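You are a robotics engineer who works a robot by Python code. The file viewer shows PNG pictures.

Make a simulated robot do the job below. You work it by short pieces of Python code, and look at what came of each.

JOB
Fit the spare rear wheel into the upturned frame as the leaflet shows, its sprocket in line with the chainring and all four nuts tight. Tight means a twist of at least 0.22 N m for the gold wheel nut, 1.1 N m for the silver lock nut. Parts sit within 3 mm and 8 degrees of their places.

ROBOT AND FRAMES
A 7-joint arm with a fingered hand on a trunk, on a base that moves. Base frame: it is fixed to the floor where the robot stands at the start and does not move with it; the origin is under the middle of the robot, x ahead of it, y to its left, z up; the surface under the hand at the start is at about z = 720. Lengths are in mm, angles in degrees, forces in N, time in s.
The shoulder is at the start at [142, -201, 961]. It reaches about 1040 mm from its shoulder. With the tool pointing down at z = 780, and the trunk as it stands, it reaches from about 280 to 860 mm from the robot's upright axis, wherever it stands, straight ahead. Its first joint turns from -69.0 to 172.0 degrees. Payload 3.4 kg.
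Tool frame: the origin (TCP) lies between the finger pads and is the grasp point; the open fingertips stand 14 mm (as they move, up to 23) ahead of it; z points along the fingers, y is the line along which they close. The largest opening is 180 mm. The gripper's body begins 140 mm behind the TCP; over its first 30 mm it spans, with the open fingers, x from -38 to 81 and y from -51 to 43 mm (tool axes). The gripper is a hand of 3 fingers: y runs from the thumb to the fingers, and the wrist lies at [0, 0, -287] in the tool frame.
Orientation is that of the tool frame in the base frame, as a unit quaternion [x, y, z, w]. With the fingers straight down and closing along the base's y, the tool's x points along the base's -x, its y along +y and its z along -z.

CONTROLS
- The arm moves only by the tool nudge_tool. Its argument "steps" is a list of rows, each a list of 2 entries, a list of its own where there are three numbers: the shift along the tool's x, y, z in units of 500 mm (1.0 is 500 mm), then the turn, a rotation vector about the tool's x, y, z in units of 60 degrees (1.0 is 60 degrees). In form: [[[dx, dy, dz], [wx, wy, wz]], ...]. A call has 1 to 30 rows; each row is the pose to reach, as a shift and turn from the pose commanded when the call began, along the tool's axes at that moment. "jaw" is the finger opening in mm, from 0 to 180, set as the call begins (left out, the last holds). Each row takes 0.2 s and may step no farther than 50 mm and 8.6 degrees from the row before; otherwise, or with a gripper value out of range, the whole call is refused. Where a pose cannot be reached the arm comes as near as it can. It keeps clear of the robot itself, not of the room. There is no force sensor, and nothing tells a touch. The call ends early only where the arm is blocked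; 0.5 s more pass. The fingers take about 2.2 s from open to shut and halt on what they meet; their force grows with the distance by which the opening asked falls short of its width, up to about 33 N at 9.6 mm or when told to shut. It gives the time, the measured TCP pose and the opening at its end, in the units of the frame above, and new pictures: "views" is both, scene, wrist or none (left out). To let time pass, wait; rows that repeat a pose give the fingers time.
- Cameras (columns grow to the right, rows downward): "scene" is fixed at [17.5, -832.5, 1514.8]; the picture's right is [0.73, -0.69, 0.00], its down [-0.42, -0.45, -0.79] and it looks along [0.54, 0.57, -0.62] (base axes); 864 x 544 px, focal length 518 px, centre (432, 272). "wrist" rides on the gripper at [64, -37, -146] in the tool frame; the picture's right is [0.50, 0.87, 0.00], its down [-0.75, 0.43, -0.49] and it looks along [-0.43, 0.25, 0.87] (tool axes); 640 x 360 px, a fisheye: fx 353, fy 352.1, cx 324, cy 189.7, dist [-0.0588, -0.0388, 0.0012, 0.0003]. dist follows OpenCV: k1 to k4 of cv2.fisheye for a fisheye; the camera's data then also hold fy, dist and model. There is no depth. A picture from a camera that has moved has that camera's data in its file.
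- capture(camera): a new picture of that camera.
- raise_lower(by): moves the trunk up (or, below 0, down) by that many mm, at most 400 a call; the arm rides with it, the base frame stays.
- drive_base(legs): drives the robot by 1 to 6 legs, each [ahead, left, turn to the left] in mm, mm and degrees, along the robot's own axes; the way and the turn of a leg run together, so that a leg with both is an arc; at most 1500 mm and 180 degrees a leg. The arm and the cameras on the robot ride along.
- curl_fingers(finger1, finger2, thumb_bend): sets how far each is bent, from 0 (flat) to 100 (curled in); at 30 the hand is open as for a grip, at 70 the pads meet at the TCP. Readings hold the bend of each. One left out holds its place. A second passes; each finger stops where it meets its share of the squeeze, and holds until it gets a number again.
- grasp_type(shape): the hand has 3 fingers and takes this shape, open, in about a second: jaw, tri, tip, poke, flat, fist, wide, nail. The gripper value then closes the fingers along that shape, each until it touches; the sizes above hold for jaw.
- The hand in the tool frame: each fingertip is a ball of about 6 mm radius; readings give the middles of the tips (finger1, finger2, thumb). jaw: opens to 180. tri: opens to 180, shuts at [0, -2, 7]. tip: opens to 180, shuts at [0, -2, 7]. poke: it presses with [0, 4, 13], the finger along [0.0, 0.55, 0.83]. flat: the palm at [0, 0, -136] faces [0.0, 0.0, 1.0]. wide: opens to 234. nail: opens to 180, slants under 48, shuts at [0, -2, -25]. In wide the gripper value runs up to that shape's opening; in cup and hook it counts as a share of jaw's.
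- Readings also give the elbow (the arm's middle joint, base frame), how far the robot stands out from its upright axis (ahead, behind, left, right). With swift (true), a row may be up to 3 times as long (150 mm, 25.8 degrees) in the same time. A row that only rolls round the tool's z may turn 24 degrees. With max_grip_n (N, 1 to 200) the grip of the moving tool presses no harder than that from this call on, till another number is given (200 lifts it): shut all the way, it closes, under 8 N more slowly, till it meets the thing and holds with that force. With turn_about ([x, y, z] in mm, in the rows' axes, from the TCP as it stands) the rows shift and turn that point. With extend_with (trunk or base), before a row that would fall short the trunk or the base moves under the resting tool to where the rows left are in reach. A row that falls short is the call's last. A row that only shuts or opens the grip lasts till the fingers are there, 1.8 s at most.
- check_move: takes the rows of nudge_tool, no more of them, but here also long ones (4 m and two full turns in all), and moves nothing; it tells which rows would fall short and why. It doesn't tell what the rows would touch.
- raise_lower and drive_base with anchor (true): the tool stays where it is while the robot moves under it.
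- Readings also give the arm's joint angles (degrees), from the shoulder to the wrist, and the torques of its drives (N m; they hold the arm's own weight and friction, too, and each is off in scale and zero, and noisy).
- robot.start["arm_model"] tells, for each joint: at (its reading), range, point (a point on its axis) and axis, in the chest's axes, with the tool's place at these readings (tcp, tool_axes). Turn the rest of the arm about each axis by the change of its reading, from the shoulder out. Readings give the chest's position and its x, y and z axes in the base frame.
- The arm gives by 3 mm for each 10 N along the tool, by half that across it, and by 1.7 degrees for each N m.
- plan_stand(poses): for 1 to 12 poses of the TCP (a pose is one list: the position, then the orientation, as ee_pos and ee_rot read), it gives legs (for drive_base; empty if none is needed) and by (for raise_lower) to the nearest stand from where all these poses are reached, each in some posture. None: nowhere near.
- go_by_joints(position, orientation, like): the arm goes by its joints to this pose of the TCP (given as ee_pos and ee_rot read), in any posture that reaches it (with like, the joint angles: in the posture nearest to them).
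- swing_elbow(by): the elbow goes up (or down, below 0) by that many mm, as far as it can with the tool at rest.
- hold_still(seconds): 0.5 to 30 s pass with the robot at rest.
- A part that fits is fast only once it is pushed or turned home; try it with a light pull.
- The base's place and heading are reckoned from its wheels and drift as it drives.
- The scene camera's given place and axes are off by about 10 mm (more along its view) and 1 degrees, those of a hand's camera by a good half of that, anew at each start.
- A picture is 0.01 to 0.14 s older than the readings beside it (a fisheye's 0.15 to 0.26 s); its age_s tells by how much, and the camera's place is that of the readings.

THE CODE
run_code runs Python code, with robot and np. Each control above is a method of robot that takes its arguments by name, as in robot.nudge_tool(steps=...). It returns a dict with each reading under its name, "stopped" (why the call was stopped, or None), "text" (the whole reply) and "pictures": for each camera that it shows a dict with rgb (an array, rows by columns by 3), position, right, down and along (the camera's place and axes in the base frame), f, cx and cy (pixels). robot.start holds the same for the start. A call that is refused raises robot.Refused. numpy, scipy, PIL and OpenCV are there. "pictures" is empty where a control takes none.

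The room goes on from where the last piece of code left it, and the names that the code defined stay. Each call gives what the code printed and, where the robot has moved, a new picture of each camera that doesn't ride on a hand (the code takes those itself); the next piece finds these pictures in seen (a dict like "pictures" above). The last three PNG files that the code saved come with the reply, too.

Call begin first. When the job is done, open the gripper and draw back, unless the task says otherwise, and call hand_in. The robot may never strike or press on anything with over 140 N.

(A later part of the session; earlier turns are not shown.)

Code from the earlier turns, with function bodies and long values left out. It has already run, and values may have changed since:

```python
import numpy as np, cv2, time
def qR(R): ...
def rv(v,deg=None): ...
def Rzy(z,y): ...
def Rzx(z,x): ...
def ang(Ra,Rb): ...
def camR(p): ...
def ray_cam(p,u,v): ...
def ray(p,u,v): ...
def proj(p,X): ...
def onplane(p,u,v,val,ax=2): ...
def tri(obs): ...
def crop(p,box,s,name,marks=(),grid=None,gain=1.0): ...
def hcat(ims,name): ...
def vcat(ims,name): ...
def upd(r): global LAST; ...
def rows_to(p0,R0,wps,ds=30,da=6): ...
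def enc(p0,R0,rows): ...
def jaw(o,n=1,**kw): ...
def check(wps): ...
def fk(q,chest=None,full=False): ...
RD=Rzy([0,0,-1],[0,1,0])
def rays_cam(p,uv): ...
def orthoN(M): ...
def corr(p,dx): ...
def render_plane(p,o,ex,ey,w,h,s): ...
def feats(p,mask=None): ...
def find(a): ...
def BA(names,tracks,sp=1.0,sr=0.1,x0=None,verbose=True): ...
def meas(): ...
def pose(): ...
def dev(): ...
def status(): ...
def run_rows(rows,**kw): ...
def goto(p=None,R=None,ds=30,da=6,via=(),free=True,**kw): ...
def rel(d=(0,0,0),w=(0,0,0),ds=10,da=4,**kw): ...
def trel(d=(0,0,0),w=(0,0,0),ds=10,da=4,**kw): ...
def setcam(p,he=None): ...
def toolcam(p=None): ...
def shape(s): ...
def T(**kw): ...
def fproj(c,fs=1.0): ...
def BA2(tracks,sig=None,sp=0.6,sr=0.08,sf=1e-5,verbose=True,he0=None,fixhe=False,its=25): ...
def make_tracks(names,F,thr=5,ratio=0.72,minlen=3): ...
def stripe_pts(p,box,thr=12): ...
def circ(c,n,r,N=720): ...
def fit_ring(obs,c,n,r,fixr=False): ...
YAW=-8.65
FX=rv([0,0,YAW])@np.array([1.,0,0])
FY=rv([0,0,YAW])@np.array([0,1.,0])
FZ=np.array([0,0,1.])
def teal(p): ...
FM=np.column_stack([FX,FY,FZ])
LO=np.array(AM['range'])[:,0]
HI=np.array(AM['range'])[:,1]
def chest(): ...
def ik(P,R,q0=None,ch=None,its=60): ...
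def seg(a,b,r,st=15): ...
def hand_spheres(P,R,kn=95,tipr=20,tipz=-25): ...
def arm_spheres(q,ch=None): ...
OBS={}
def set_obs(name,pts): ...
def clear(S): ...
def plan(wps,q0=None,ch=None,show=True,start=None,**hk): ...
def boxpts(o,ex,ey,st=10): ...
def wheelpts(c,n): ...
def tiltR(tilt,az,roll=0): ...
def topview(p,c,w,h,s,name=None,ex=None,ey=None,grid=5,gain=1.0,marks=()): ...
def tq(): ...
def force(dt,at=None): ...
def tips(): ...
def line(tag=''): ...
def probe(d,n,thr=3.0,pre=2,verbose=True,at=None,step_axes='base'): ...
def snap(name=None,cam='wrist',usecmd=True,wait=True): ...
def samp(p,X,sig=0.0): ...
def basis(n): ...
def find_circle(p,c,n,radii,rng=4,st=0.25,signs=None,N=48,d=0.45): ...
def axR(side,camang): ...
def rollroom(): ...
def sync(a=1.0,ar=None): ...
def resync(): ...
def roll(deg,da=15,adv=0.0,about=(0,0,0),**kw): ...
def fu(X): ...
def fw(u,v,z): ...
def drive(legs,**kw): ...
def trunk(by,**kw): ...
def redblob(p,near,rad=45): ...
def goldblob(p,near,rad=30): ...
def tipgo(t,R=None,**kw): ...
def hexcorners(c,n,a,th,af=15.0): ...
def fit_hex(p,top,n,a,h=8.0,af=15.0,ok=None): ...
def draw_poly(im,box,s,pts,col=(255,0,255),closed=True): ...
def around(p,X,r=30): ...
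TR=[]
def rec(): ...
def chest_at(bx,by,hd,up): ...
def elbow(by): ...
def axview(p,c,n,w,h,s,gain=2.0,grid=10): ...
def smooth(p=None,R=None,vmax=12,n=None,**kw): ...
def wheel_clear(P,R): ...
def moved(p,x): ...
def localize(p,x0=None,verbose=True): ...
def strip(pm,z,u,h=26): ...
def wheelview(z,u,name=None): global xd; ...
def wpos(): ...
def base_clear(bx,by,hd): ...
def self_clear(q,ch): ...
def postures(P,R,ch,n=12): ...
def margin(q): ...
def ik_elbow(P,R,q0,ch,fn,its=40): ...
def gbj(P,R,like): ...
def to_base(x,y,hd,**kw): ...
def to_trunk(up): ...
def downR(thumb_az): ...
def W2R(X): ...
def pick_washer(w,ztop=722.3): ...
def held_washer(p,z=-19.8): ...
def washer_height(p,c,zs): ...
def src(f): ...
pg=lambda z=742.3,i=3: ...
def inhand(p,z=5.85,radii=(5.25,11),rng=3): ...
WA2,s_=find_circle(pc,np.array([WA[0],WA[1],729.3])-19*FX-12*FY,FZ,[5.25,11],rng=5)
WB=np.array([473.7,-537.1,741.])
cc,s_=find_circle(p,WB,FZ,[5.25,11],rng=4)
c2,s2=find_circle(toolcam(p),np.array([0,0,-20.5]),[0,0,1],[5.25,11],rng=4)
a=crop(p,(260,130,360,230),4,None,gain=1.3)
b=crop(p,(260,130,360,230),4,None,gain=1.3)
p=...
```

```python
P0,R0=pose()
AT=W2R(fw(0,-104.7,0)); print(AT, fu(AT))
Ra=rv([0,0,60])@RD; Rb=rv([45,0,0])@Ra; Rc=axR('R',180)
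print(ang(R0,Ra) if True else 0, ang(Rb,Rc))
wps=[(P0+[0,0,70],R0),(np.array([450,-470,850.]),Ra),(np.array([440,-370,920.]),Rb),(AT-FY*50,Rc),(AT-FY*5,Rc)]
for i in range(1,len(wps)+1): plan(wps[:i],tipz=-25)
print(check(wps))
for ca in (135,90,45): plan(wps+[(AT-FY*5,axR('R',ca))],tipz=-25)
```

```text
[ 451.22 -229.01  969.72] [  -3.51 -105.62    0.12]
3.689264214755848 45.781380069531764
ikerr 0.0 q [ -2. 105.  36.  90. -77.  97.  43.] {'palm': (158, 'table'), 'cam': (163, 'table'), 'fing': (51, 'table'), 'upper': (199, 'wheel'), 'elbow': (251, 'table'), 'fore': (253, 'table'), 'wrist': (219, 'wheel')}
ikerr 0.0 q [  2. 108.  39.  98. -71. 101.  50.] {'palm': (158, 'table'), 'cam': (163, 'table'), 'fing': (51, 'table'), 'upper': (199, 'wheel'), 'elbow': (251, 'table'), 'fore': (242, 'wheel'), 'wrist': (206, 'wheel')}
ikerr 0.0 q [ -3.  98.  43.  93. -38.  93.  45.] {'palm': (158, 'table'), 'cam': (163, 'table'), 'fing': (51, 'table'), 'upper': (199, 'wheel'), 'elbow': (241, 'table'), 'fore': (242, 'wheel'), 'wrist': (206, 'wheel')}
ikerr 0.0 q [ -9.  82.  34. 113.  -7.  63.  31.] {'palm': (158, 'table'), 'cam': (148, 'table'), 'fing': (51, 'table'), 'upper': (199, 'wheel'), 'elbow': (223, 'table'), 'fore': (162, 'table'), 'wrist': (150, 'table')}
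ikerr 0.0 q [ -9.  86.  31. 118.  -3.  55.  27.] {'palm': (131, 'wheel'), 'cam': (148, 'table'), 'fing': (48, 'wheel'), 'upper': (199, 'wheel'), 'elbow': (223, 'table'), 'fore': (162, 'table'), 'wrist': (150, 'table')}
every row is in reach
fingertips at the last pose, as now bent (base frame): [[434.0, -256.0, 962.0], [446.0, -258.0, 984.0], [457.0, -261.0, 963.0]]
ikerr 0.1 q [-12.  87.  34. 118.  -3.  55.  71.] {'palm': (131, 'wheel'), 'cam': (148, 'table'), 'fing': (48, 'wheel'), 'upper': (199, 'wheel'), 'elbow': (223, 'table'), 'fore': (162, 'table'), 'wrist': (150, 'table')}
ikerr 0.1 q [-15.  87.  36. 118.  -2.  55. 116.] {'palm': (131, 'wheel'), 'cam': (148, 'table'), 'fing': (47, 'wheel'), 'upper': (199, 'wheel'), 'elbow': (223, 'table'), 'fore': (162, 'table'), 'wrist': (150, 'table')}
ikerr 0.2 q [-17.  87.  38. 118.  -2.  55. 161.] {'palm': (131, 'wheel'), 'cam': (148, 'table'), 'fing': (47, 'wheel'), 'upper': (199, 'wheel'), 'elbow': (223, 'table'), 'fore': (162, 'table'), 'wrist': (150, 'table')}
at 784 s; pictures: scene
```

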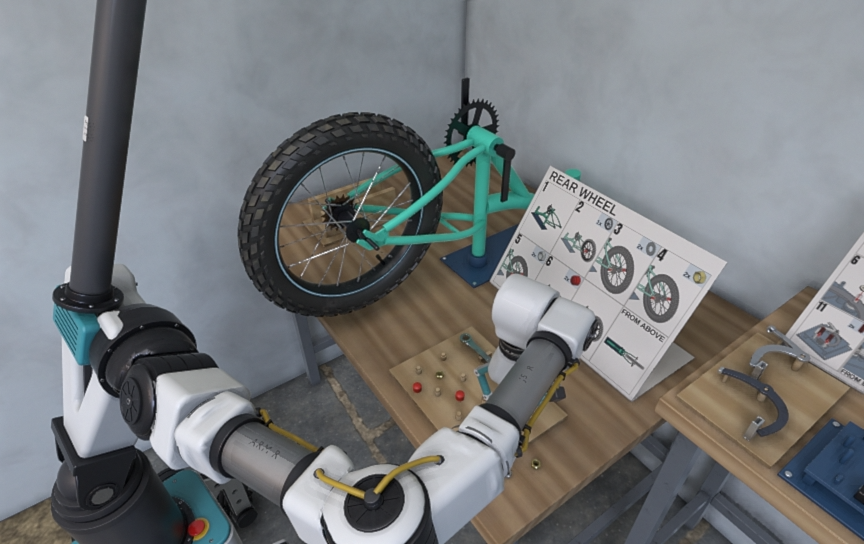

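```python
goto(wps[3][0],wps[3][1],via=wps[:3],ds=18,da=4); line()
smooth(AT-FY*5,Rc,vmax=10); line()
p=snap(); print(held_washer(p)); print(status())
crop(p,(120,40,520,320),2.4,'w.png',marks=[proj(p,AT),proj(p,AT+FY*31)],gain=1.4)
```

```text
cmd [ 443.48 -278.35  969.84] dev [-0.68  0.25  0.36] tq [ 7.29 15.    9.53  1.04  1.1  -0.15 -0.01] tips [ 11.7   6.6 -24.8 -13.6   6.5 -25.2   0.5 -12.7 -26.4] o 16.3
 cmd [ 450.47 -233.95  969.72] dev [ 0.43  1.45 -1.82] tq [ 8.31 14.83  9.27  0.57  0.99 -0.1   0.03] tips [ 11.7   6.6 -24.8 -12.4   6.5 -24.8   0.5 -12.7 -26.4] o 16.2
(array([ -0.34,  -1.75, -19.8 ]), np.float64(6.693569534116804))
t 794.4 pos [ 450.9 -232.3  967.8] z [ 0.15  0.99 -0.  ] y [-0.86  0.13  0.5 ] dev [ 0.43  1.65 -1.92] [-0.06 -0.07 -0.18] open 16.2 q [-2.5, 85.3, 26.2, 119.0, -5.0, 54.2, 29.3] elbow [73.3, -642.9, 914.9]
None
at 794 s; pictures: scene, w.png
```

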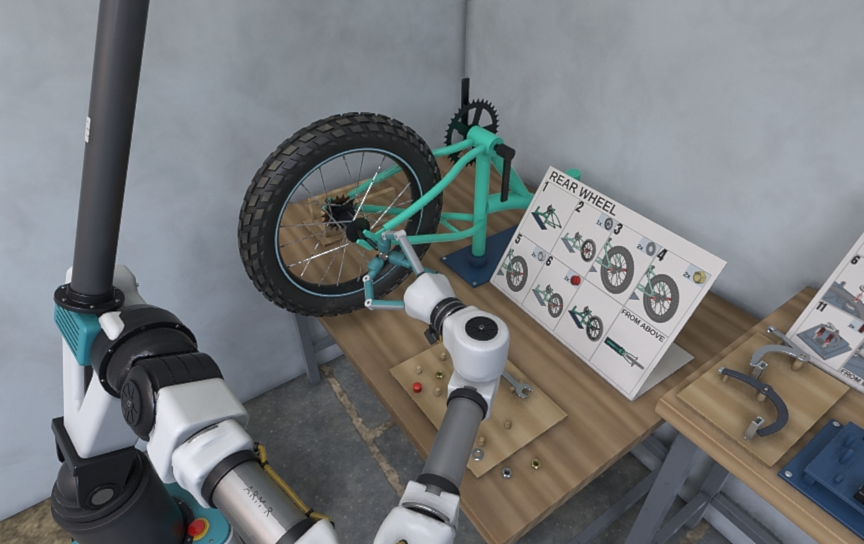

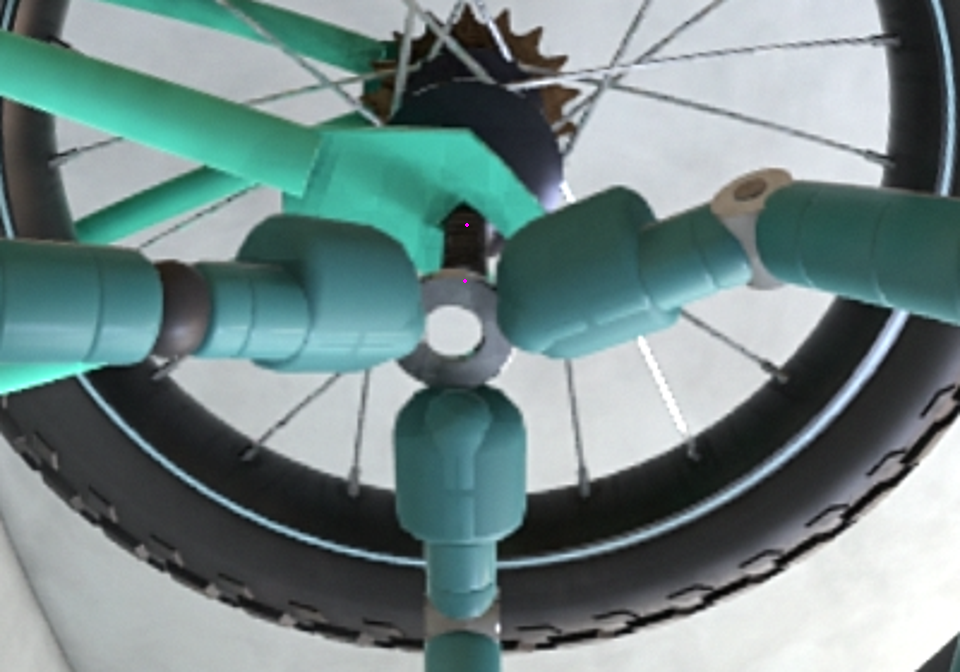

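```python
smooth(AT-FY*25,Rc,vmax=10); v1=snap(); line()
roll(45,da=8); v2=snap(); line()
roll(45,da=8); v3=snap(); line()
vcat([axview(v,AT+FY*12,FY,70,30,12,gain=2.2,grid=5) for v in (v1,v2,v3)],'w.png')
print(status())
```

```text
cmd [ 447.46 -253.72  969.72] dev [-0.56  0.22 -0.12] tq [ 8.43 14.82  9.28  0.52  0.96 -0.09  0.04] tips [ 11.7   6.6 -24.8 -12.4   6.5 -24.8   0.5 -12.7 -26.4] o 16.2
 cmd [ 447.46 -253.72  969.72] dev [-0.96  0.82 -0.82] tq [ 8.31 13.87  9.39  0.24  1.01 -0.03  0.03] tips [ 11.7   6.6 -24.8 -12.4   6.5 -24.8   0.5 -12.7 -26.4] o 16.1
 cmd [ 447.46 -253.72  969.72] dev [-0.06  1.22  0.68] tq [ 8.26 13.77  9.28  0.24  0.99 -0.05  0.08] tips [ 11.7   6.6 -24.8 -12.4   6.5 -24.8   0.5 -12.7 -26.4] o 16.1
t 800.8 pos [ 447.4 -252.5  970.4] z [0.15 0.99 0.  ] y [ 0.49 -0.08  0.87] dev [-0.06  1.22  0.68] [ 0.   -0.07 -0.09] open 16.1 q [-9.6, 83.8, 34.3, 117.0, -6.1, 57.7, 120.5] elbow [63.5, -643.5, 908.9]
None
at 801 s; pictures: scene, w.png
```

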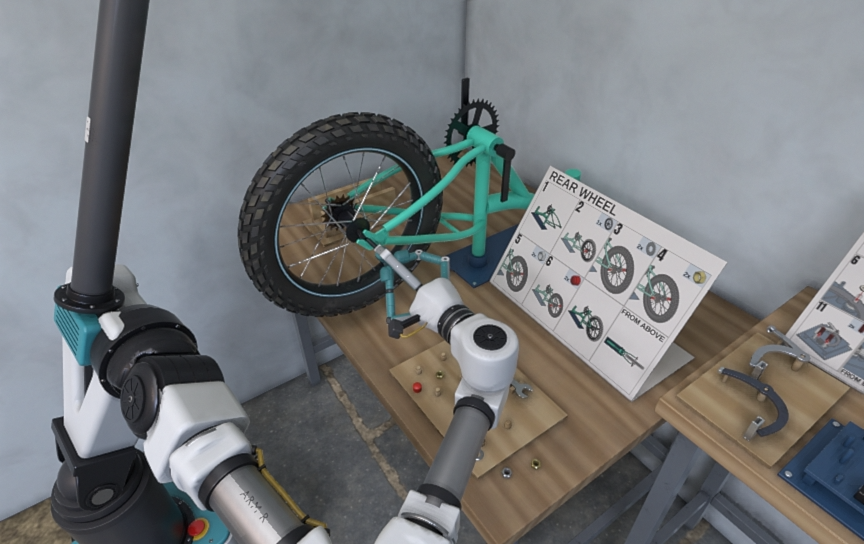

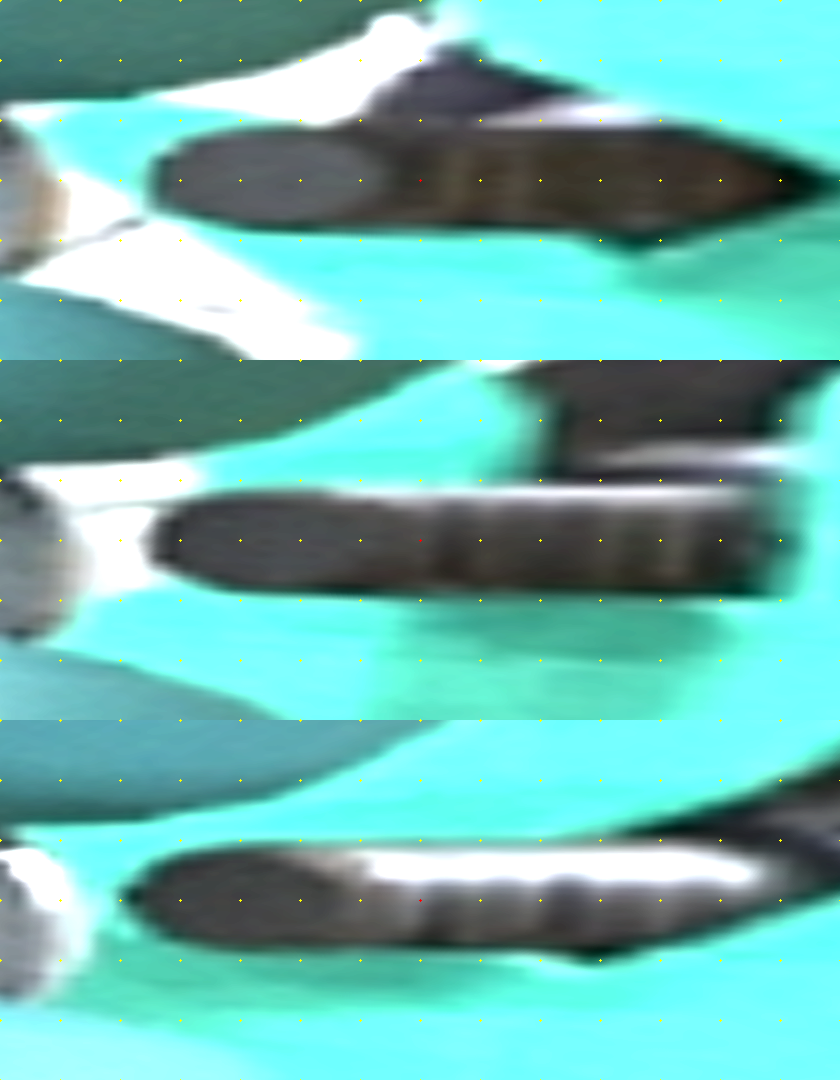

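```python
print([held_washer(v)[0] for v in (v1,v2,v3)])
AT=AT-FY*1.0
hw=np.mean([held_washer(v)[0] for v in (v1,v2,v3)],0); print(hw)
Rn=axR('R',135)
goto(AT-FY*25,Rn,da=8)
# washer front face is at tool z=-17.5
def at_ax(R,off,gap,zf,tip=None,side='R'):
    tip=AT if tip is None else tip
    return tip-R@np.array([off[0],off[1],zf+gap])
smooth(at_ax(Rn,hw,3.5,-17.5),Rn,vmax=8); p=snap(); line(); print(held_washer(p))
cw=pose()[0]+Rn@hw
a=crop(p,(260,110,360,220),7,'w.png',gain=1.8,marks=[proj(p,AT),proj(p,AT+FY*25),proj(p,cw)])
```

```text
[array([ -0.37,  -1.76, -19.8 ]), array([ -0.5 ,  -1.74, -19.8 ]), array([ -0.43,  -1.61, -19.8 ])]
[ -0.43  -1.71 -19.8 ]
 cmd [ 452.33 -216.03  971.25] dev [-0.83 -0.47 -1.45] tq [ 8.87 12.82  9.23 -0.1   0.85 -0.01  0.14] tips [ 10.8   5.9 -24.3 -11.9   5.8 -25.2   0.5 -12.7 -26.4] o 16.5
(array([ -0.97,  -1.98, -19.8 ]), np.float64(5.996744215510985))
at 805 s; pictures: scene, w.png
```

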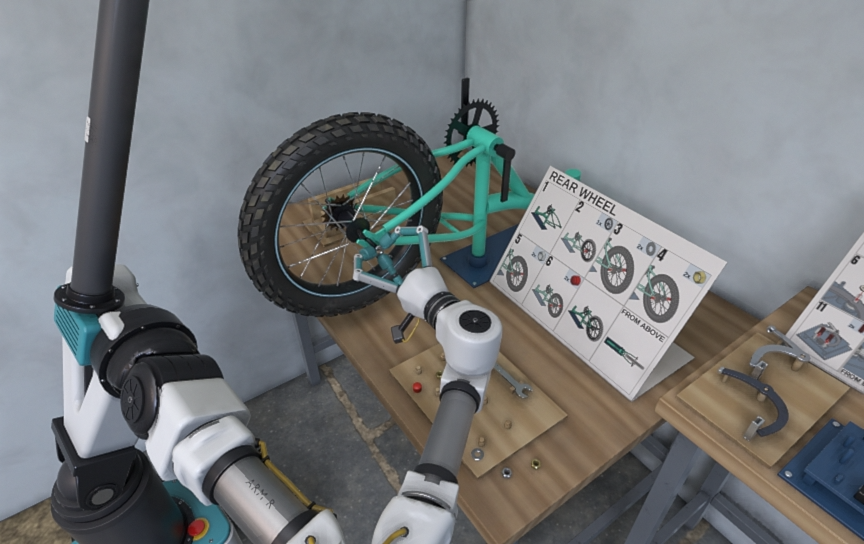

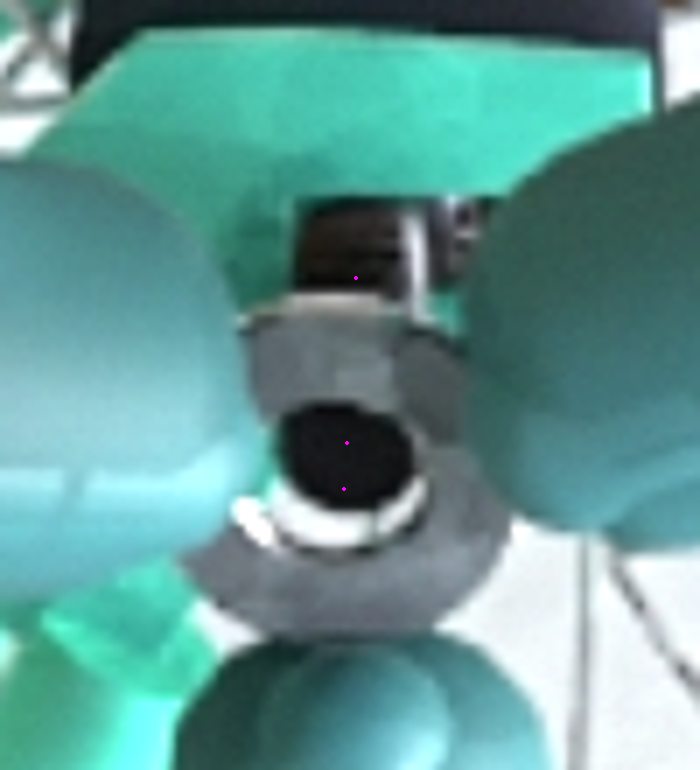

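```python
r_=probe(FY*1.0,11,thr=2.5); print(r_); p=snap(); line(); print(held_washer(p))
cw=pose()[0]+Rn@hw
a=crop(p,(260,110,360,220),7,'w.png',gain=1.8,marks=[proj(p,AT),proj(p,AT+FY*25),proj(p,cw)])
```

```text
no touch [ 453.98 -205.15  971.25] [0.9, -0.9, 2.3, -0.3, 1.5, 1.2, 0.4, -0.4, 1.3]
None
 cmd [ 453.98 -205.15  971.25] dev [-0.98 -0.85  0.45] tq [ 9.11 12.47  8.97 -0.36  0.79 -0.01  0.07] tips [ 10.8   5.9 -24.3 -12.5   6.  -24.8   0.5 -12.7 -26.4] o 16.8
(array([ -1.49,  -1.46, -19.8 ]), np.float64(5.002600794224684))
at 812 s; pictures: scene, w.png
```

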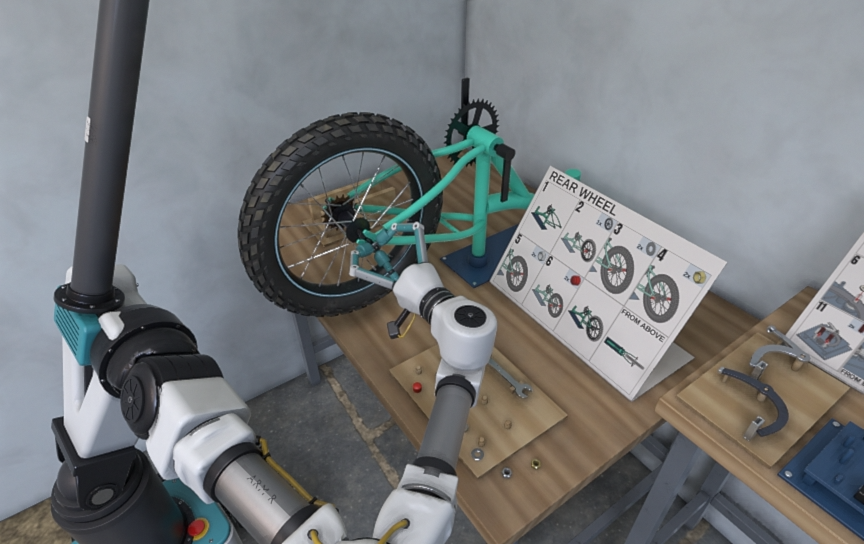

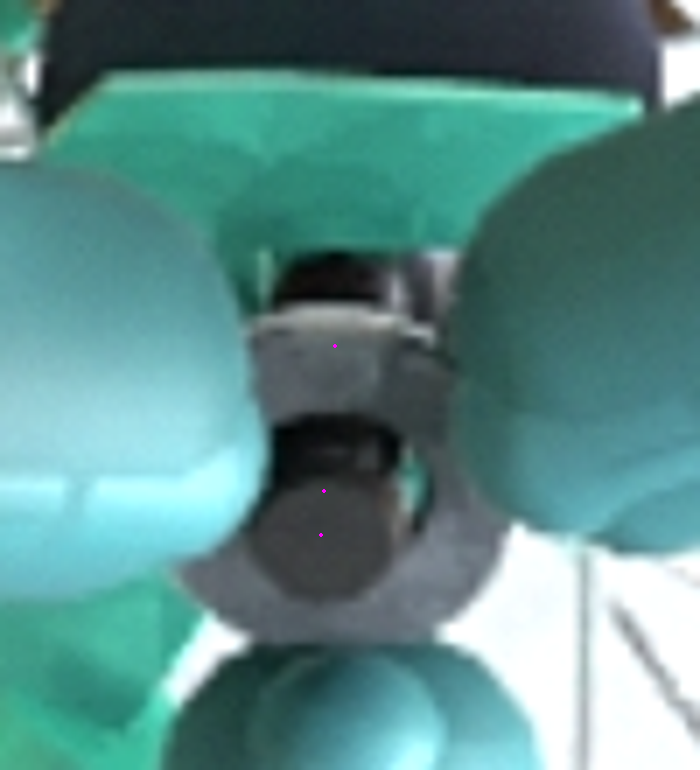

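```python
rel(FY*10,ds=2.5); line()
r_=probe(FY*1.0,17,thr=3.5); print(r_); p=snap(); line(); print(held_washer(p))
print('front face gap to dropout', (AT+FY*32.2-(pose()[0]+Rn@[0,0,-17.5]))@FY)
a=crop(p,(210,80,410,260),4,'w.png',gain=1.5)
```

```text
cmd [ 455.49 -195.26  971.25] dev [-0.29  0.36  0.05] tq [ 8.47 12.97  8.79  0.67  0.77  0.09  0.06] tips [ 10.8   5.9 -24.3 -12.5   6.  -24.8   0.5 -12.7 -26.4] o 16.7
touch at [ 457.89 -179.45  971.25] F [-0.95 -4.41 -0.88] hist [0.2, 0.8, -1.0, 0.3, -1.2, -2.0, -0.5, -0.3, -0.3, -1.1, -1.3, 0.1, 2.3, 4.5] dev [-0.29 -0.95 -0.95]
[ 457.89 -179.45  971.25]
 cmd [ 457.89 -179.45  971.25] dev [-0.29 -0.95 -0.95] tq [10.05 14.29  9.25  1.37  0.61 -0.06  0.14] tips [ 11.7   5.3 -26.4 -11.8   7.  -26.3   0.1 -12.9 -27.4] o 16.8
(array([ -1.67,  -1.09, -19.8 ]), np.float64(4.515086927713593))
front face gap to dropout -1.2999999999999616
at 823 s; pictures: scene, w.png
```

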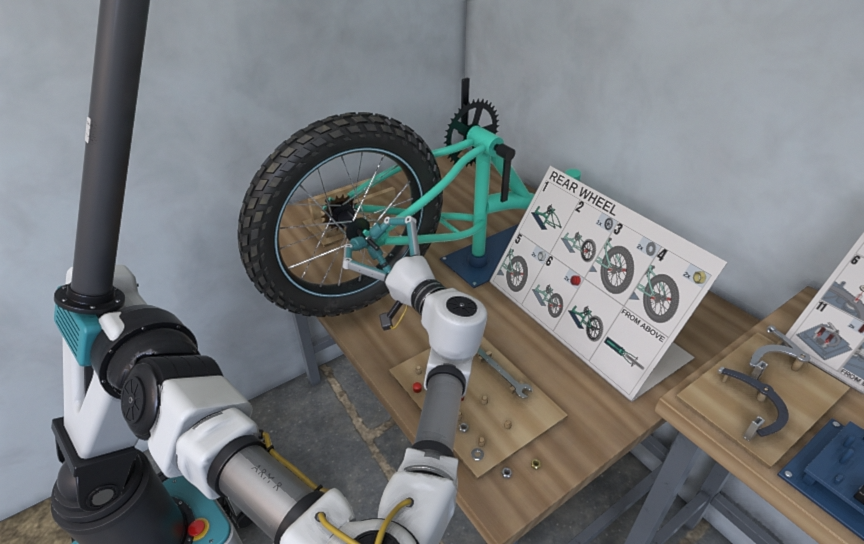

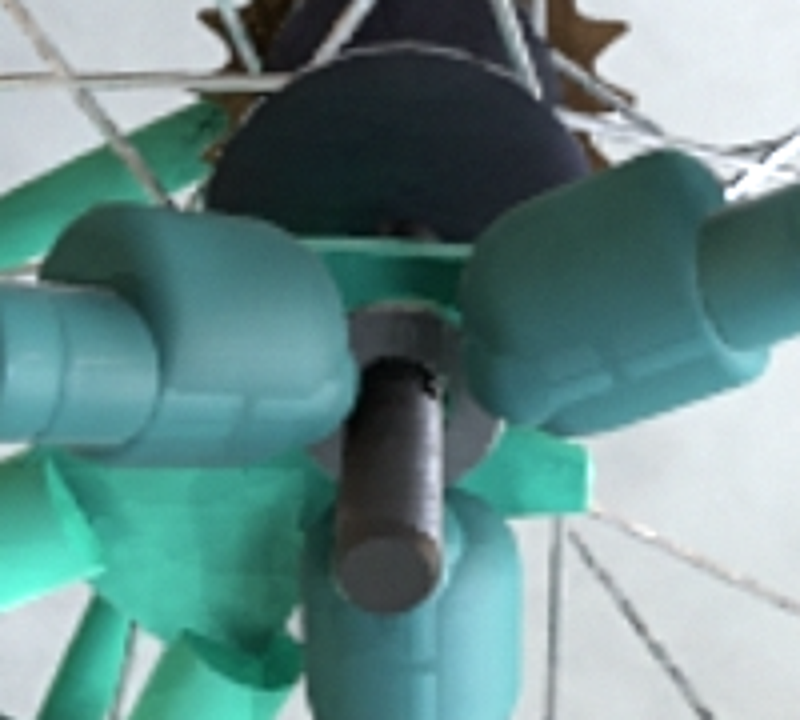

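```python
rel(-FY*0.8); jaw(36); line(); rel(-FY*25,ds=5); p=snap(); line()
DF=AT+FY*32.2
for d in (2.3,4,6): print(d, find_circle(p,DF-FY*d,-FY,[11],rng=3))
a=crop(p,(230,70,390,220),4,None,gain=1.5,marks=[proj(p,DF-FY*2.3+11*(FX*np.cos(t)+FZ*np.sin(t))) for t in np.linspace(0,6.28,16)])
sc=snap(cam='scene'); uv=proj(sc,fw(0,-80,0)); b=crop(sc,(int(uv[0])-30,int(uv[1])-30,int(uv[0])+30,int(uv[1])+30),10,None,gain=1.3)
hcat([a,b],'w.png')
```

```text
cmd [ 457.77 -180.24  971.25] dev [-0.57  2.84 -0.55] tq [ 9.92 11.87  9.94 -1.29  1.42 -0.57 -0.01] tips [ 21.9  12.9 -24.9 -16.9   9.9 -27.    0.9 -24.  -25.4] o 36.5
 cmd [ 454.01 -204.95  971.25] dev [0.79 0.35 0.05] tq [ 8.95 13.75  9.12  0.01  0.85 -0.03  0.09] tips [ 20.9  11.9 -25.  -20.7  12.2 -24.7  -0.2 -24.4 -24.5] o 35.3
2.3 (array([ 456.5 , -200.58,  970.02]), np.float64(6.480134518515722))
4 (array([ 455.82, -202.19,  969.43]), np.float64(6.712567327012557))
6 (array([ 455.01, -204.09,  968.89]), np.float64(6.848451335437414))
at 827 s; pictures: scene, w.png
```

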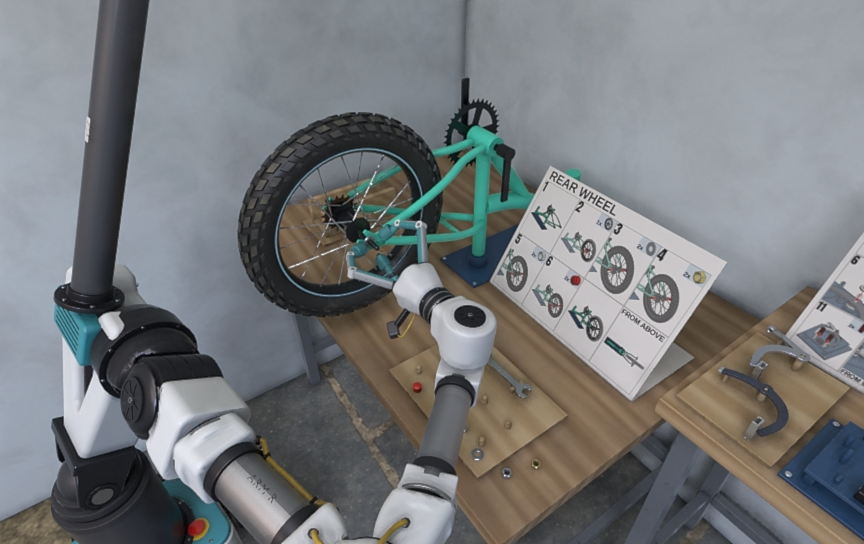

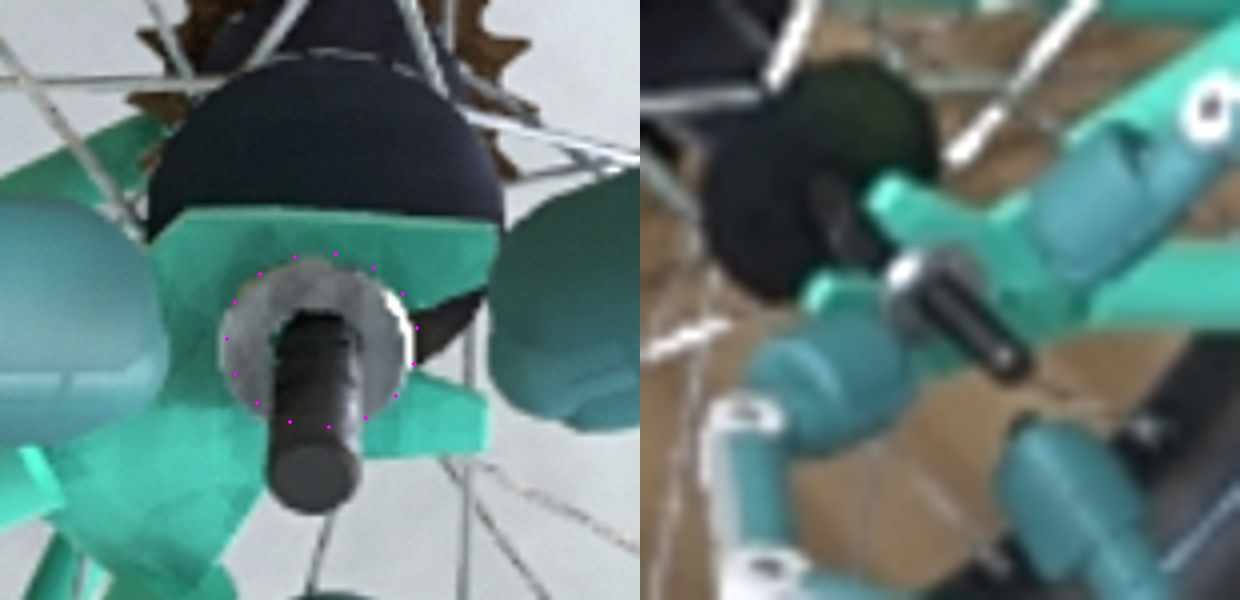

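```python
rel(-FY*12,ds=6); vs=[snap()]
for d in (-90,-90,-90):
    roll(d,da=15); vs.append(snap())
print(status())
obs=[]
for v in vs:
    c,s_=find_circle(v,DF-FY*3.5,-FY,[11],rng=3); t,s2=find_circle(v,AT,-FY,[4.3],rng=2); print(c-DF,s_,t-AT,s2); obs.append((v,proj(v,c),proj(v,t)))
w_=tri([(v,a[0],a[1]) for v,a,b in obs]); t_=tri([(v,b[0],b[1]) for v,a,b in obs]); print(w_,t_, (w_[0]-t_[0])@FY,(w_[0]-DF)@FY)
hcat([crop(v,around(v,DF-FY*12,45),4,None,gain=1.5) for v in vs],'w.png')
```

```text
t 835.4 pos [ 452.5 -216.5  971.8] z [0.15 0.99 0.  ] y [ 0.95 -0.14  0.26] dev [0.29 0.32 0.55] [ 0.08 -0.11  0.1 ] open 35.3 q [36.4, 67.9, 0.7, 116.1, -28.1, 58.3, -172.4] elbow [111.5, -615.9, 808.8]
None
[-0.11 -3.52 -0.78] 6.937862241920289 [ 0.43 -0.07 -0.21] 8.438435255270928
[ 0.1  -3.56  0.37] 5.736538763036183 [ 0.16 -0.02  0.64] 8.477440931681794
[-0.29 -3.5   0.09] 6.583514450864414 [ 0.32 -0.05  0.3 ] 8.17989657705091
[-0.1  -3.52 -0.25] 7.270089446024058 [ 0.34 -0.05  0.12] 6.4250692132008655
(array([ 455.84, -201.61,  969.58]), [1.2, 1.1, 0.6, 0.3]) (array([ 451.39, -230.17,  969.92]), [1.1, 0.9, 0.3, 0.1]) 28.903761961692375 -3.419065713776261
at 835 s; pictures: scene, w.png
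```

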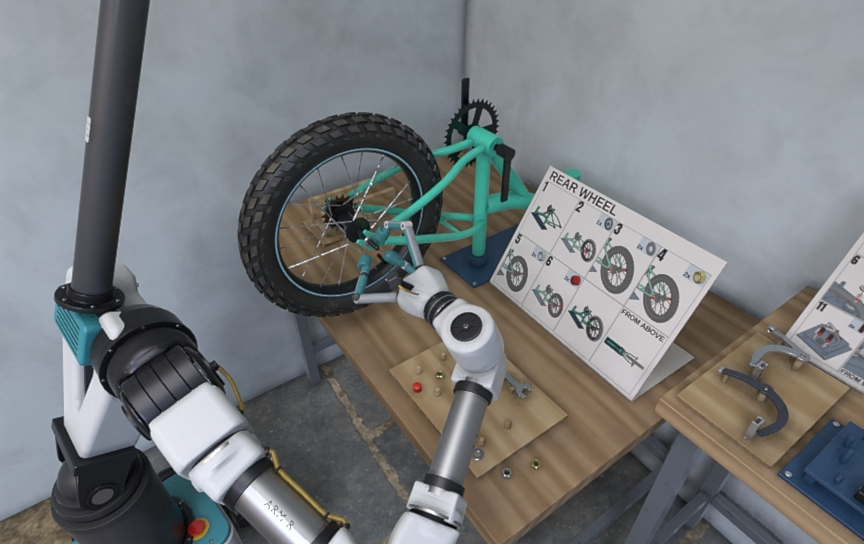

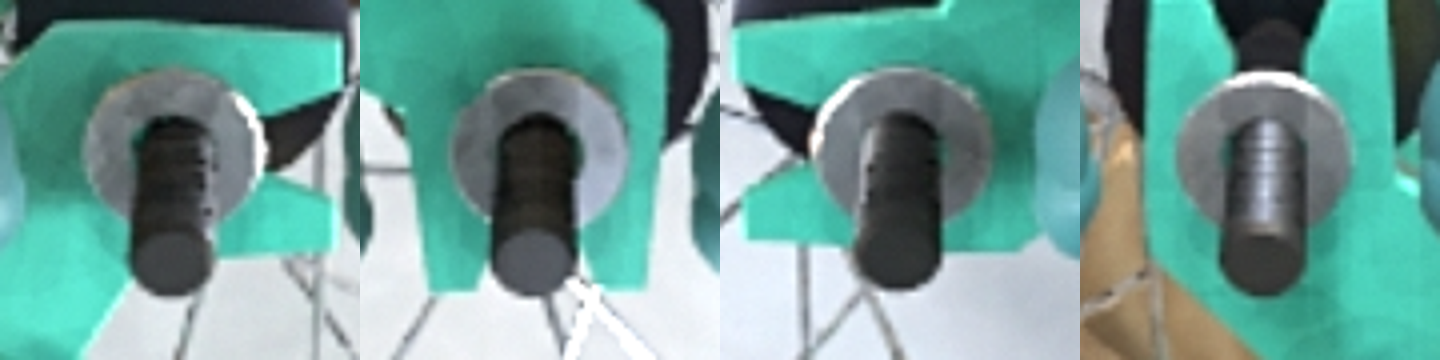

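```python
AT=np.array([451.39,-230.17,969.92]); DF=AT+FY*32.3
rel(-FY*50,ds=15); roll(180,da=20); shape('jaw'); jaw(12.5); Rn=pose()[1]
smooth(at_ax(Rn,[0,0],-20,13),Rn,vmax=10); p=snap(); line()
r_=probe(FY*1.0,14,thr=3.0); print(r_); 
print('tip apex to dropout',(DF-(pose()[0]+Rn@[0,0,13]))@FY); p=snap(); a=crop(p,(240,90,390,230),3,None,gain=1.4)
rel(-FY*8,ds=3); jaw(40); rel(-FY*35,ds=8); p=snap()
hcat([a,crop(p,around(p,DF-FY*12,45),4.6,None,gain=1.5)],'w.png')
c,s_=find_circle(p,DF-FY*3.5,-FY,[11],rng=3); t,s2=find_circle(p,AT,-FY,[4.3],rng=2); print(c-DF,s_,t-AT,s2)
```

```text
cmd [ 452.44 -223.25  969.92] dev [-0.94  0.85 -1.22] tq [ 8.6  14.1   9.69  0.31  0.86  0.    0.04] tips [ 11.4   6.3   7.  -11.1   6.6   7.8  -0.3 -12.9   7.1] o 12.2
touch at [ 453.95 -213.36  969.92] F [-0.47 -4.25 -0.94] hist [-0.2, 0.3, 1.5, -0.5, 0.7, 1.0, 1.2, 4.3] dev [-0.45 -0.64 -1.02]
[ 453.95 -213.36  969.92]
tip apex to dropout 2.299999999999994
[-0.21 -3.51  0.15] 4.961559206056824 [ 0.03 -0.    0.3 ] 8.146967681896042
at 856 s; pictures: scene, w.png
```

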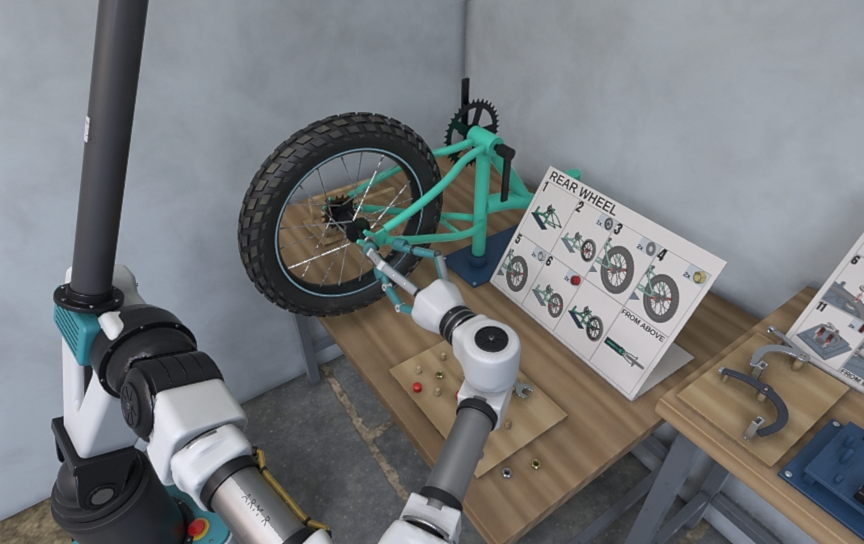

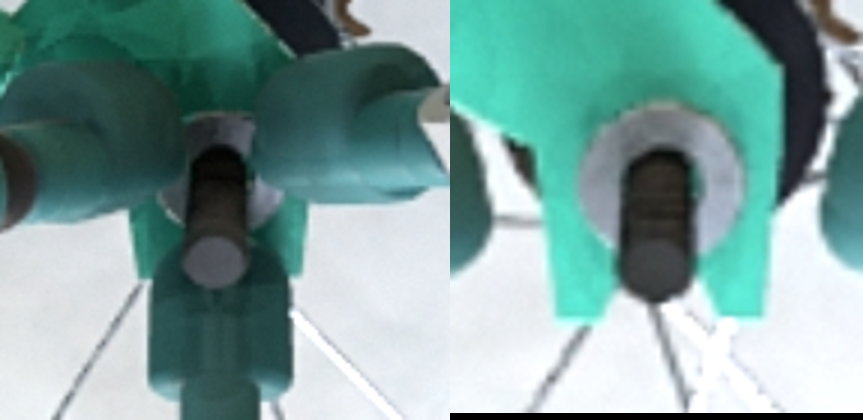

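```python
import time
print(OBS.keys(), YAW, LO, HI)
for t in sorted(TR,key=lambda t:t[0]): print(round(t[0]),np.round(t[1]),round(np.degrees(np.arcsin(-t[2][2,0])),1))
HL=90+YAW
def bframe(b): return np.array([b[0],b[1],0.]),rv([0,0,b[2]])
def inb(b,P,R): o,Rb=bframe(b); return o+Rb@np.array(P,float),Rb@R
BR=(-97,-62,0); BL=tuple(fw(-680,185,0)[:2])+(HL,); BS=tuple(fw(-1000,185,0)[:2])+(HL,); BT=(-520,-60,0)
print(BL,BS,base_clear(*BL))
chR=chest_at(*BR,470)
Pp=np.array([393,-537,790.]); q=ik(Pp,downR(-25),[23,91,17,103,-86,104,48],chR)[0]
C1=(np.array([380,-450,900.]),rv([0,0,60])@RD)
q=plan([inb(BR,*C1)],q0=q,ch=chR,start=(Pp,downR(-25)),tipz=-25)
for up in (330,300):
    print('up',up)
    ch=chest_at(*BS,up); Pc,Rc_=inb(BS,C1[0]+[0,0,470-up],C1[1]); q1,e=ik(Pc,Rc_,q,ch); print(q1,e)
    for ca in (0,60,120,180,-60,-120):
        RL=axR('L',ca); PL=fw(-320,185,0)
        q2=plan([(PL,RL)],q0=q1,ch=ch,start=(Pc,Rc_),tipz=-25); print(ca,'turn',round(ang(Rc_,RL)),'elbow',fu(fk(q2,ch,True)[2][3]))
```

```text
dict_keys(['frame', 'table', 'wall', 'leaflet', 'wheel', 'stand']) -8.65 [ -66.  -23. -147.    2. -164. -115. -172.] [170. 147. 147. 144. 164. 115. 172.]
77 [   4.   -7. 1357.] 0.3
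207 [  18.   -5. 1227.] 2.8
331 [  56.   -8. 1106.] 10.1
337 [  60.   -5. 1098.] 10.8
467 [129.  -4. 969.] 24.5
(np.float64(-173.8655777429404), np.float64(160.05061792275995), 81.35) (np.float64(-490.22574106086387), np.float64(208.17802243886462), 81.35) 106.00000000000011
ikerr 24.4 q [-66.  76. 125. 116. -72. 115.  47.] {'palm': (213, 'table'), 'cam': (218, 'table'), 'fing': (106, 'table'), 'upper': (204, 'wheel'), 'elbow': (237, 'table'), 'fore': (247, 'table'), 'wrist': (248, 'wheel')}
up 330
[-65.87  87.16 109.01 108.05 -77.82 114.65  48.76] 28.500449345897618
ikerr 217.2 q [ -66.   26.   96.  137. -158.  115.   35.] {'palm': (-45, 'wall'), 'cam': (-14, 'wall'), 'fing': (-8, 'wall'), 'upper': (201, 'wheel'), 'elbow': (187, 'wheel'), 'fore': (-16, 'wall'), 'wrist': (-30, 'wall')}
0 turn 120 elbow [-601.25  -68.2    56.26]
ikerr 218.4 q [ -66.   26.   97.  136. -156.  115.   96.] {'palm': (-45, 'wall'), 'cam': (-15, 'wall'), 'fing': (-8, 'wall'), 'upper': (202, 'wheel'), 'elbow': (187, 'wheel'), 'fore': (-19, 'wall'), 'wrist': (-36, 'wall')}
60 turn 159 elbow [-601.1   -68.23   56.75]
ikerr 278.5 q [ -66.   31.   84.  132. -164.  115. -171.] {'palm': (-46, 'wall'), 'cam': (-20, 'wall'), 'fing': (-8, 'wall'), 'upper': (200, 'wheel'), 'elbow': (187, 'wheel'), 'fore': (-30, 'wall'), 'wrist': (-43, 'wall')}
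120 turn 159 elbow [-572.57  -48.67   54.4 ]
ikerr 257.4 q [ -66.   26.   95.  137. -160.  115. -145.] {'palm': (-47, 'wall'), 'cam': (-22, 'wall'), 'fing': (-5, 'wall'), 'upper': (200, 'wheel'), 'elbow': (187, 'wheel'), 'fore': (-28, 'wall'), 'wrist': (-41, 'wall')}
180 turn 120 elbow [-601.4   -68.18   55.81]
ikerr 218.3 q [ -66.   26.   95.  137. -160.  115.  -25.] {'palm': (-47, 'wall'), 'cam': (-19, 'wall'), 'fing': (-8, 'wall'), 'upper': (201, 'wheel'), 'elbow': (187, 'wheel'), 'fore': (-23, 'wall'), 'wrist': (-38, 'wall')}
-60 turn 94 elbow [-601.43  -68.19   55.8 ]
ikerr 236.8 q [ -66.   26.   95.  137. -159.  115.  -85.] {'palm': (-45, 'wall'), 'cam': (-19, 'wall'), 'fing': (-5, 'wall'), 'upper': (200, 'wheel'), 'elbow': (187, 'wheel'), 'fore': (-25, 'wall'), 'wrist': (-39, 'wall')}
-120 turn 94 elbow [-601.36  -68.18   55.9 ]
up 300
[-65.87  88.51 106.91 106.71 -78.49 114.65  48.6 ] 27.861699925031385
ikerr 217.8 q [ -66.   28.   90.  133. -158.  115.   40.] {'palm': (-47, 'wall'), 'cam': (-16, 'wall'), 'fing': (-10, 'wall'), 'upper': (205, 'wheel'), 'elbow': (190, 'wheel'), 'fore': (-21, 'wall'), 'wrist': (-36, 'wall')}
0 turn 120 elbow [-585.34  -63.92   76.18]
ikerr 219.2 q [ -66.   29.   91.  132. -156.  115.  101.] {'palm': (-47, 'wall'), 'cam': (-21, 'wall'), 'fing': (-8, 'wall'), 'upper': (206, 'wheel'), 'elbow': (190, 'wheel'), 'fore': (-21, 'wall'), 'wrist': (-37, 'wall')}
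60 turn 159 elbow [-584.29  -63.41   76.88]
ikerr 235.5 q [ -28.  124.  -47.   84.  -71.  103. -151.] {'palm': (-46, 'wall'), 'cam': (-18, 'wall'), 'fing': (-11, 'wall'), 'upper': (106, 'wall'), 'elbow': (63, 'wall'), 'fore': (-34, 'wall'), 'wrist': (-50, 'wall')}
120 turn 159 elbow [-466.47  381.47  312.84]
ikerr 251.8 q [ -66.   28.   90.  133. -160.  115. -140.] {'palm': (-46, 'wall'), 'cam': (-17, 'wall'), 'fing': (-9, 'wall'), 'upper': (203, 'wheel'), 'elbow': (189, 'wheel'), 'fore': (-31, 'wall'), 'wrist': (-46, 'wall')}
180 turn 120 elbow [-586.1   -64.29   75.66]
ikerr 218.1 q [ -66.   28.   91.  133. -158.  115.  -20.] {'palm': (-46, 'wall'), 'cam': (-16, 'wall'), 'fing': (-7, 'wall'), 'upper': (204, 'wheel'), 'elbow': (190, 'wheel'), 'fore': (-27, 'wall'), 'wrist': (-43, 'wall')}
-60 turn 94 elbow [-585.03  -63.77   76.38]
ikerr 233.8 q [ -66.   28.   90.  133. -159.  115.  -80.] {'palm': (-45, 'wall'), 'cam': (-22, 'wall'), 'fing': (-9, 'wall'), 'upper': (204, 'wheel'), 'elbow': (189, 'wheel'), 'fore': (-30, 'wall'), 'wrist': (-42, 'wall')}
-120 turn 94 elbow [-585.8   -64.14   75.86]
at 856 s; pictures: none, as the robot has not moved
```

```python
def qclear(q,ch,tipz=-25):
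    p,R=fk(q,ch)[:2]; d=clear(hand_spheres(p,R,tipz=tipz)); d.update(clear(arm_spheres(q,ch))); return d
def jpath(q0,q1,ch,n=12,show=True):
    worst={}
    for t in np.linspace(0,1,n):
        q=q0+(q1-q0)*t; d=qclear(q,ch); p,R=fk(q,ch)[:2]
        if show: print(np.round(fu(p)),np.round(R[:,2]@FM,2),min(d.items(),key=lambda kv:kv[1][0]),round(self_clear(q,ch)))
        for k,v in d.items():
            if v[0]<worst.get(k,(1e9,))[0]: worst[k]=v
    return worst
for up in (330,300):
    chL=chest_at(*BL,up)
    qL,e=ik_elbow(fw(0,150,0),axR('L',0),np.array([10,122,-86,90,-80,95,88.]),chL,lambda el:fu(el)[1]-350); print(up,qL,e,qclear(qL,chL),fu(fk(qL,chL,True)[2][3]))
up=315; chL=chest_at(*BL,up); chS=chest_at(*BS,up)
qL,e=ik_elbow(fw(0,170,0),axR('L',0),np.array([10,122,-86,90,-80,95,88.]),chL,lambda el:fu(el)[1]-350); print(qL,e)
Pp=np.array([420,-520,900.]); q=ik(Pp,downR(-25),[23,91,17,103,-86,104,48],chR)[0]; print(q)
chR2=chest_at(*BR,up); q1=ik(Pp+[0,0,140],downR(-25),q,chR2)[0]; print(q1)
print(jpath(q1,qL,chest_at(*BT,up)))
print(jpath(q1,qL,chS))
```

```text
330 [-13.21 125.3  -57.53  89.38 -76.78 103.03  89.1 ] 0.2518352917675487 {'palm': (58, 'wall'), 'cam': (189, 'wheel'), 'fing': (79, 'wheel'), 'upper': (138, 'wall'), 'elbow': (95, 'wall'), 'fore': (59, 'wall'), 'wrist': (56, 'wall')} [-146.87  350.12  313.4 ]
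300 [-20.14 122.1  -52.99  86.72 -75.87 102.91  90.74] 0.0020854296191950015 {'palm': (58, 'wall'), 'cam': (189, 'wheel'), 'fing': (78, 'wheel'), 'upper': (138, 'wall'), 'elbow': (95, 'wall'), 'fore': (59, 'wall'), 'wrist': (56, 'wall')} [-137.6   350.21  317.77]
[-16.83 122.79 -51.91  86.45 -76.89 106.3   89.88] 0.0036679452236091565
[ 20.45 110.48  17.86  94.35 -67.89 101.23  44.15]
[-10.42 122.04  18.9   83.71 -59.51  89.95  38.03]
[-409. -460.   70.] [ 0.  0. -1.] ('fing', (405, 'wheel')) 227
[-437. -498.   29.] [-0.12 -0.07 -0.99] ('fing', (425, 'table')) 228
[-472. -535.   -7.] [-0.25 -0.12 -0.96] ('fing', (418, 'table')) 229
[-513. -572.  -36.] [-0.38 -0.17 -0.91] ('fing', (432, 'table')) 230
[-557. -606.  -57.] [-0.5  -0.21 -0.84] ('fing', (456, 'table')) 231
[-605. -639.  -71.] [-0.61 -0.23 -0.76] ('wrist', (470, 'table')) 232
[-656. -668.  -77.] [-0.71 -0.25 -0.66] ('wrist', (458, 'table')) 233
[-707. -694.  -76.] [-0.8  -0.25 -0.54] ('wrist', (456, 'table')) 233
[-758. -716.  -67.] [-0.88 -0.24 -0.42] ('wrist', (465, 'table')) 234
[-809. -735.  -51.] [-0.93 -0.22 -0.28] ('wrist', (485, 'table')) 235
[-857. -749.  -28.] [-0.97 -0.19 -0.14] ('wrist', (514, 'table')) 235
[-902. -759.    0.] [-0.99 -0.15  0.  ] ('wrist', (549, 'table')) 235
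{'palm': (466, 'wheel'), 'cam': (523, 'table'), 'fing': (405, 'wheel'), 'upper': (683, 'wheel'), 'elbow': (730, 'wheel'), 'fore': (470, 'table'), 'wrist': (456, 'table')}
[-542.  702.   70.] [-0.  0. -1.] ('fore', (-43, 'wall')) 227
[-509.  668.   29.] [ 0.05 -0.13 -0.99] ('fore', (-41, 'wall')) 228
[-477.  628.   -7.] [ 0.08 -0.27 -0.96] ('fore', (-41, 'wall')) 229
[-447.  583.  -36.] [ 0.11 -0.4  -0.91] ('fore', (-42, 'wall')) 230
[-419.  533.  -57.] [ 0.13 -0.52 -0.84] ('fore', (-47, 'wall')) 231
[-395.  481.  -71.] [ 0.14 -0.64 -0.76] ('fore', (-45, 'wall')) 232
[-373.  427.  -77.] [ 0.14 -0.74 -0.66] ('palm', (-40, 'wall')) 233
[-355.  372.  -76.] [ 0.13 -0.83 -0.54] ('palm', (-45, 'wall')) 233
[-341.  318.  -67.] [ 0.11 -0.9  -0.42] ('fore', (-44, 'wall')) 234
[-330.  266.  -51.] [ 0.08 -0.96 -0.28] ('wrist', (-48, 'wall')) 235
[-323.  216.  -28.] [ 0.04 -0.99 -0.14] ('wrist', (-8, 'wall')) 235
[-320.  170.    0.] [ 0. -1.  0.] ('wrist', (36, 'wall')) 235
{'palm': (-45, 'wall'), 'cam': (-18, 'wall'), 'fing': (-6, 'wall'), 'upper': (132, 'wall'), 'elbow': (95, 'wall'), 'fore': (-47, 'wall'), 'wrist': (-48, 'wall')}
at 856 s; pictures: none, as the robot has not moved
```

```python
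print(status())
Ra=rv([0,0,60])@RD; Rb=rv([45,0,0])@Ra; Rc=axR('R',180)
def from_R(Pend,Rend=None):
    """from in front of the right axle end down to the table"""
    P,R=pose(); w=[(AT-FY*70,R),(AT-FY*70,Rc),(np.array([440,-370,920.]),Rb),(np.array([450,-470,850.]),Ra)]
    w.append((np.array([Pend[0],Pend[1],max(Pend[2],800)]),Ra if Rend is None else Rend)); return w
w=from_R([WA2[0],WA2[1],790],downR(-25)); plan(w)
goto(*w[-1],via=w[:-1],ds=30,da=7); shape('nail'); jaw(31); line()
goto([WA2[0],WA2[1],750],ds=15); p=snap(); print(status())
print(find_circle(p,WA2,FZ,[5.25,11],rng=6))
crop(p,(160,40,480,280),2.5,'w.png')
```

```text
t 856.1 pos [ 447.4 -254.3  969.5] z [0.15 0.99 0.  ] y [-0.96  0.14 -0.25] dev [-0.08  1.57 -0.42] [0.1  0.24 0.1 ] open 39.3 q [1.1, 82.2, 24.8, 116.1, -8.4, 58.7, -12.1] elbow [63.6, -641.8, 895.7]
None
ikerr 0.2 q [  9.  89.  40. 103. -86. 112.  47.] {'palm': (175, 'wheel'), 'cam': (148, 'table'), 'fing': (81, 'wheel'), 'upper': (198, 'wheel'), 'elbow': (215, 'table'), 'fore': (150, 'table'), 'wrist': (150, 'table')}
 cmd [ 392.77 -537.48  800.15] dev [-1.67 -0.92  0.25] tq [ 8.41 17.74  8.82 -1.08  0.97 -0.03  0.07] tips [ 19.5  10.8 -24.9 -18.3  10.9 -24.9  -0.7 -20.8 -25.1] o 31.0
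t 867.5 pos [ 392.6 -537.1  750.3] z [-0. -0. -1.] y [-0.83  0.55 -0.  ] dev [-0.55  0.11  0.2 ] [-0.08  0.02  0.  ] open 31.0 q [7.4, 84.7, 38.6, 106.3, -89.9, 110.1, 47.4] elbow [72.0, -643.3, 920.2]
None
(array([ 393.91, -536.46,  729.3 ]), np.float64(7.0760559411917034))
at 868 s; pictures: scene, w.png
```

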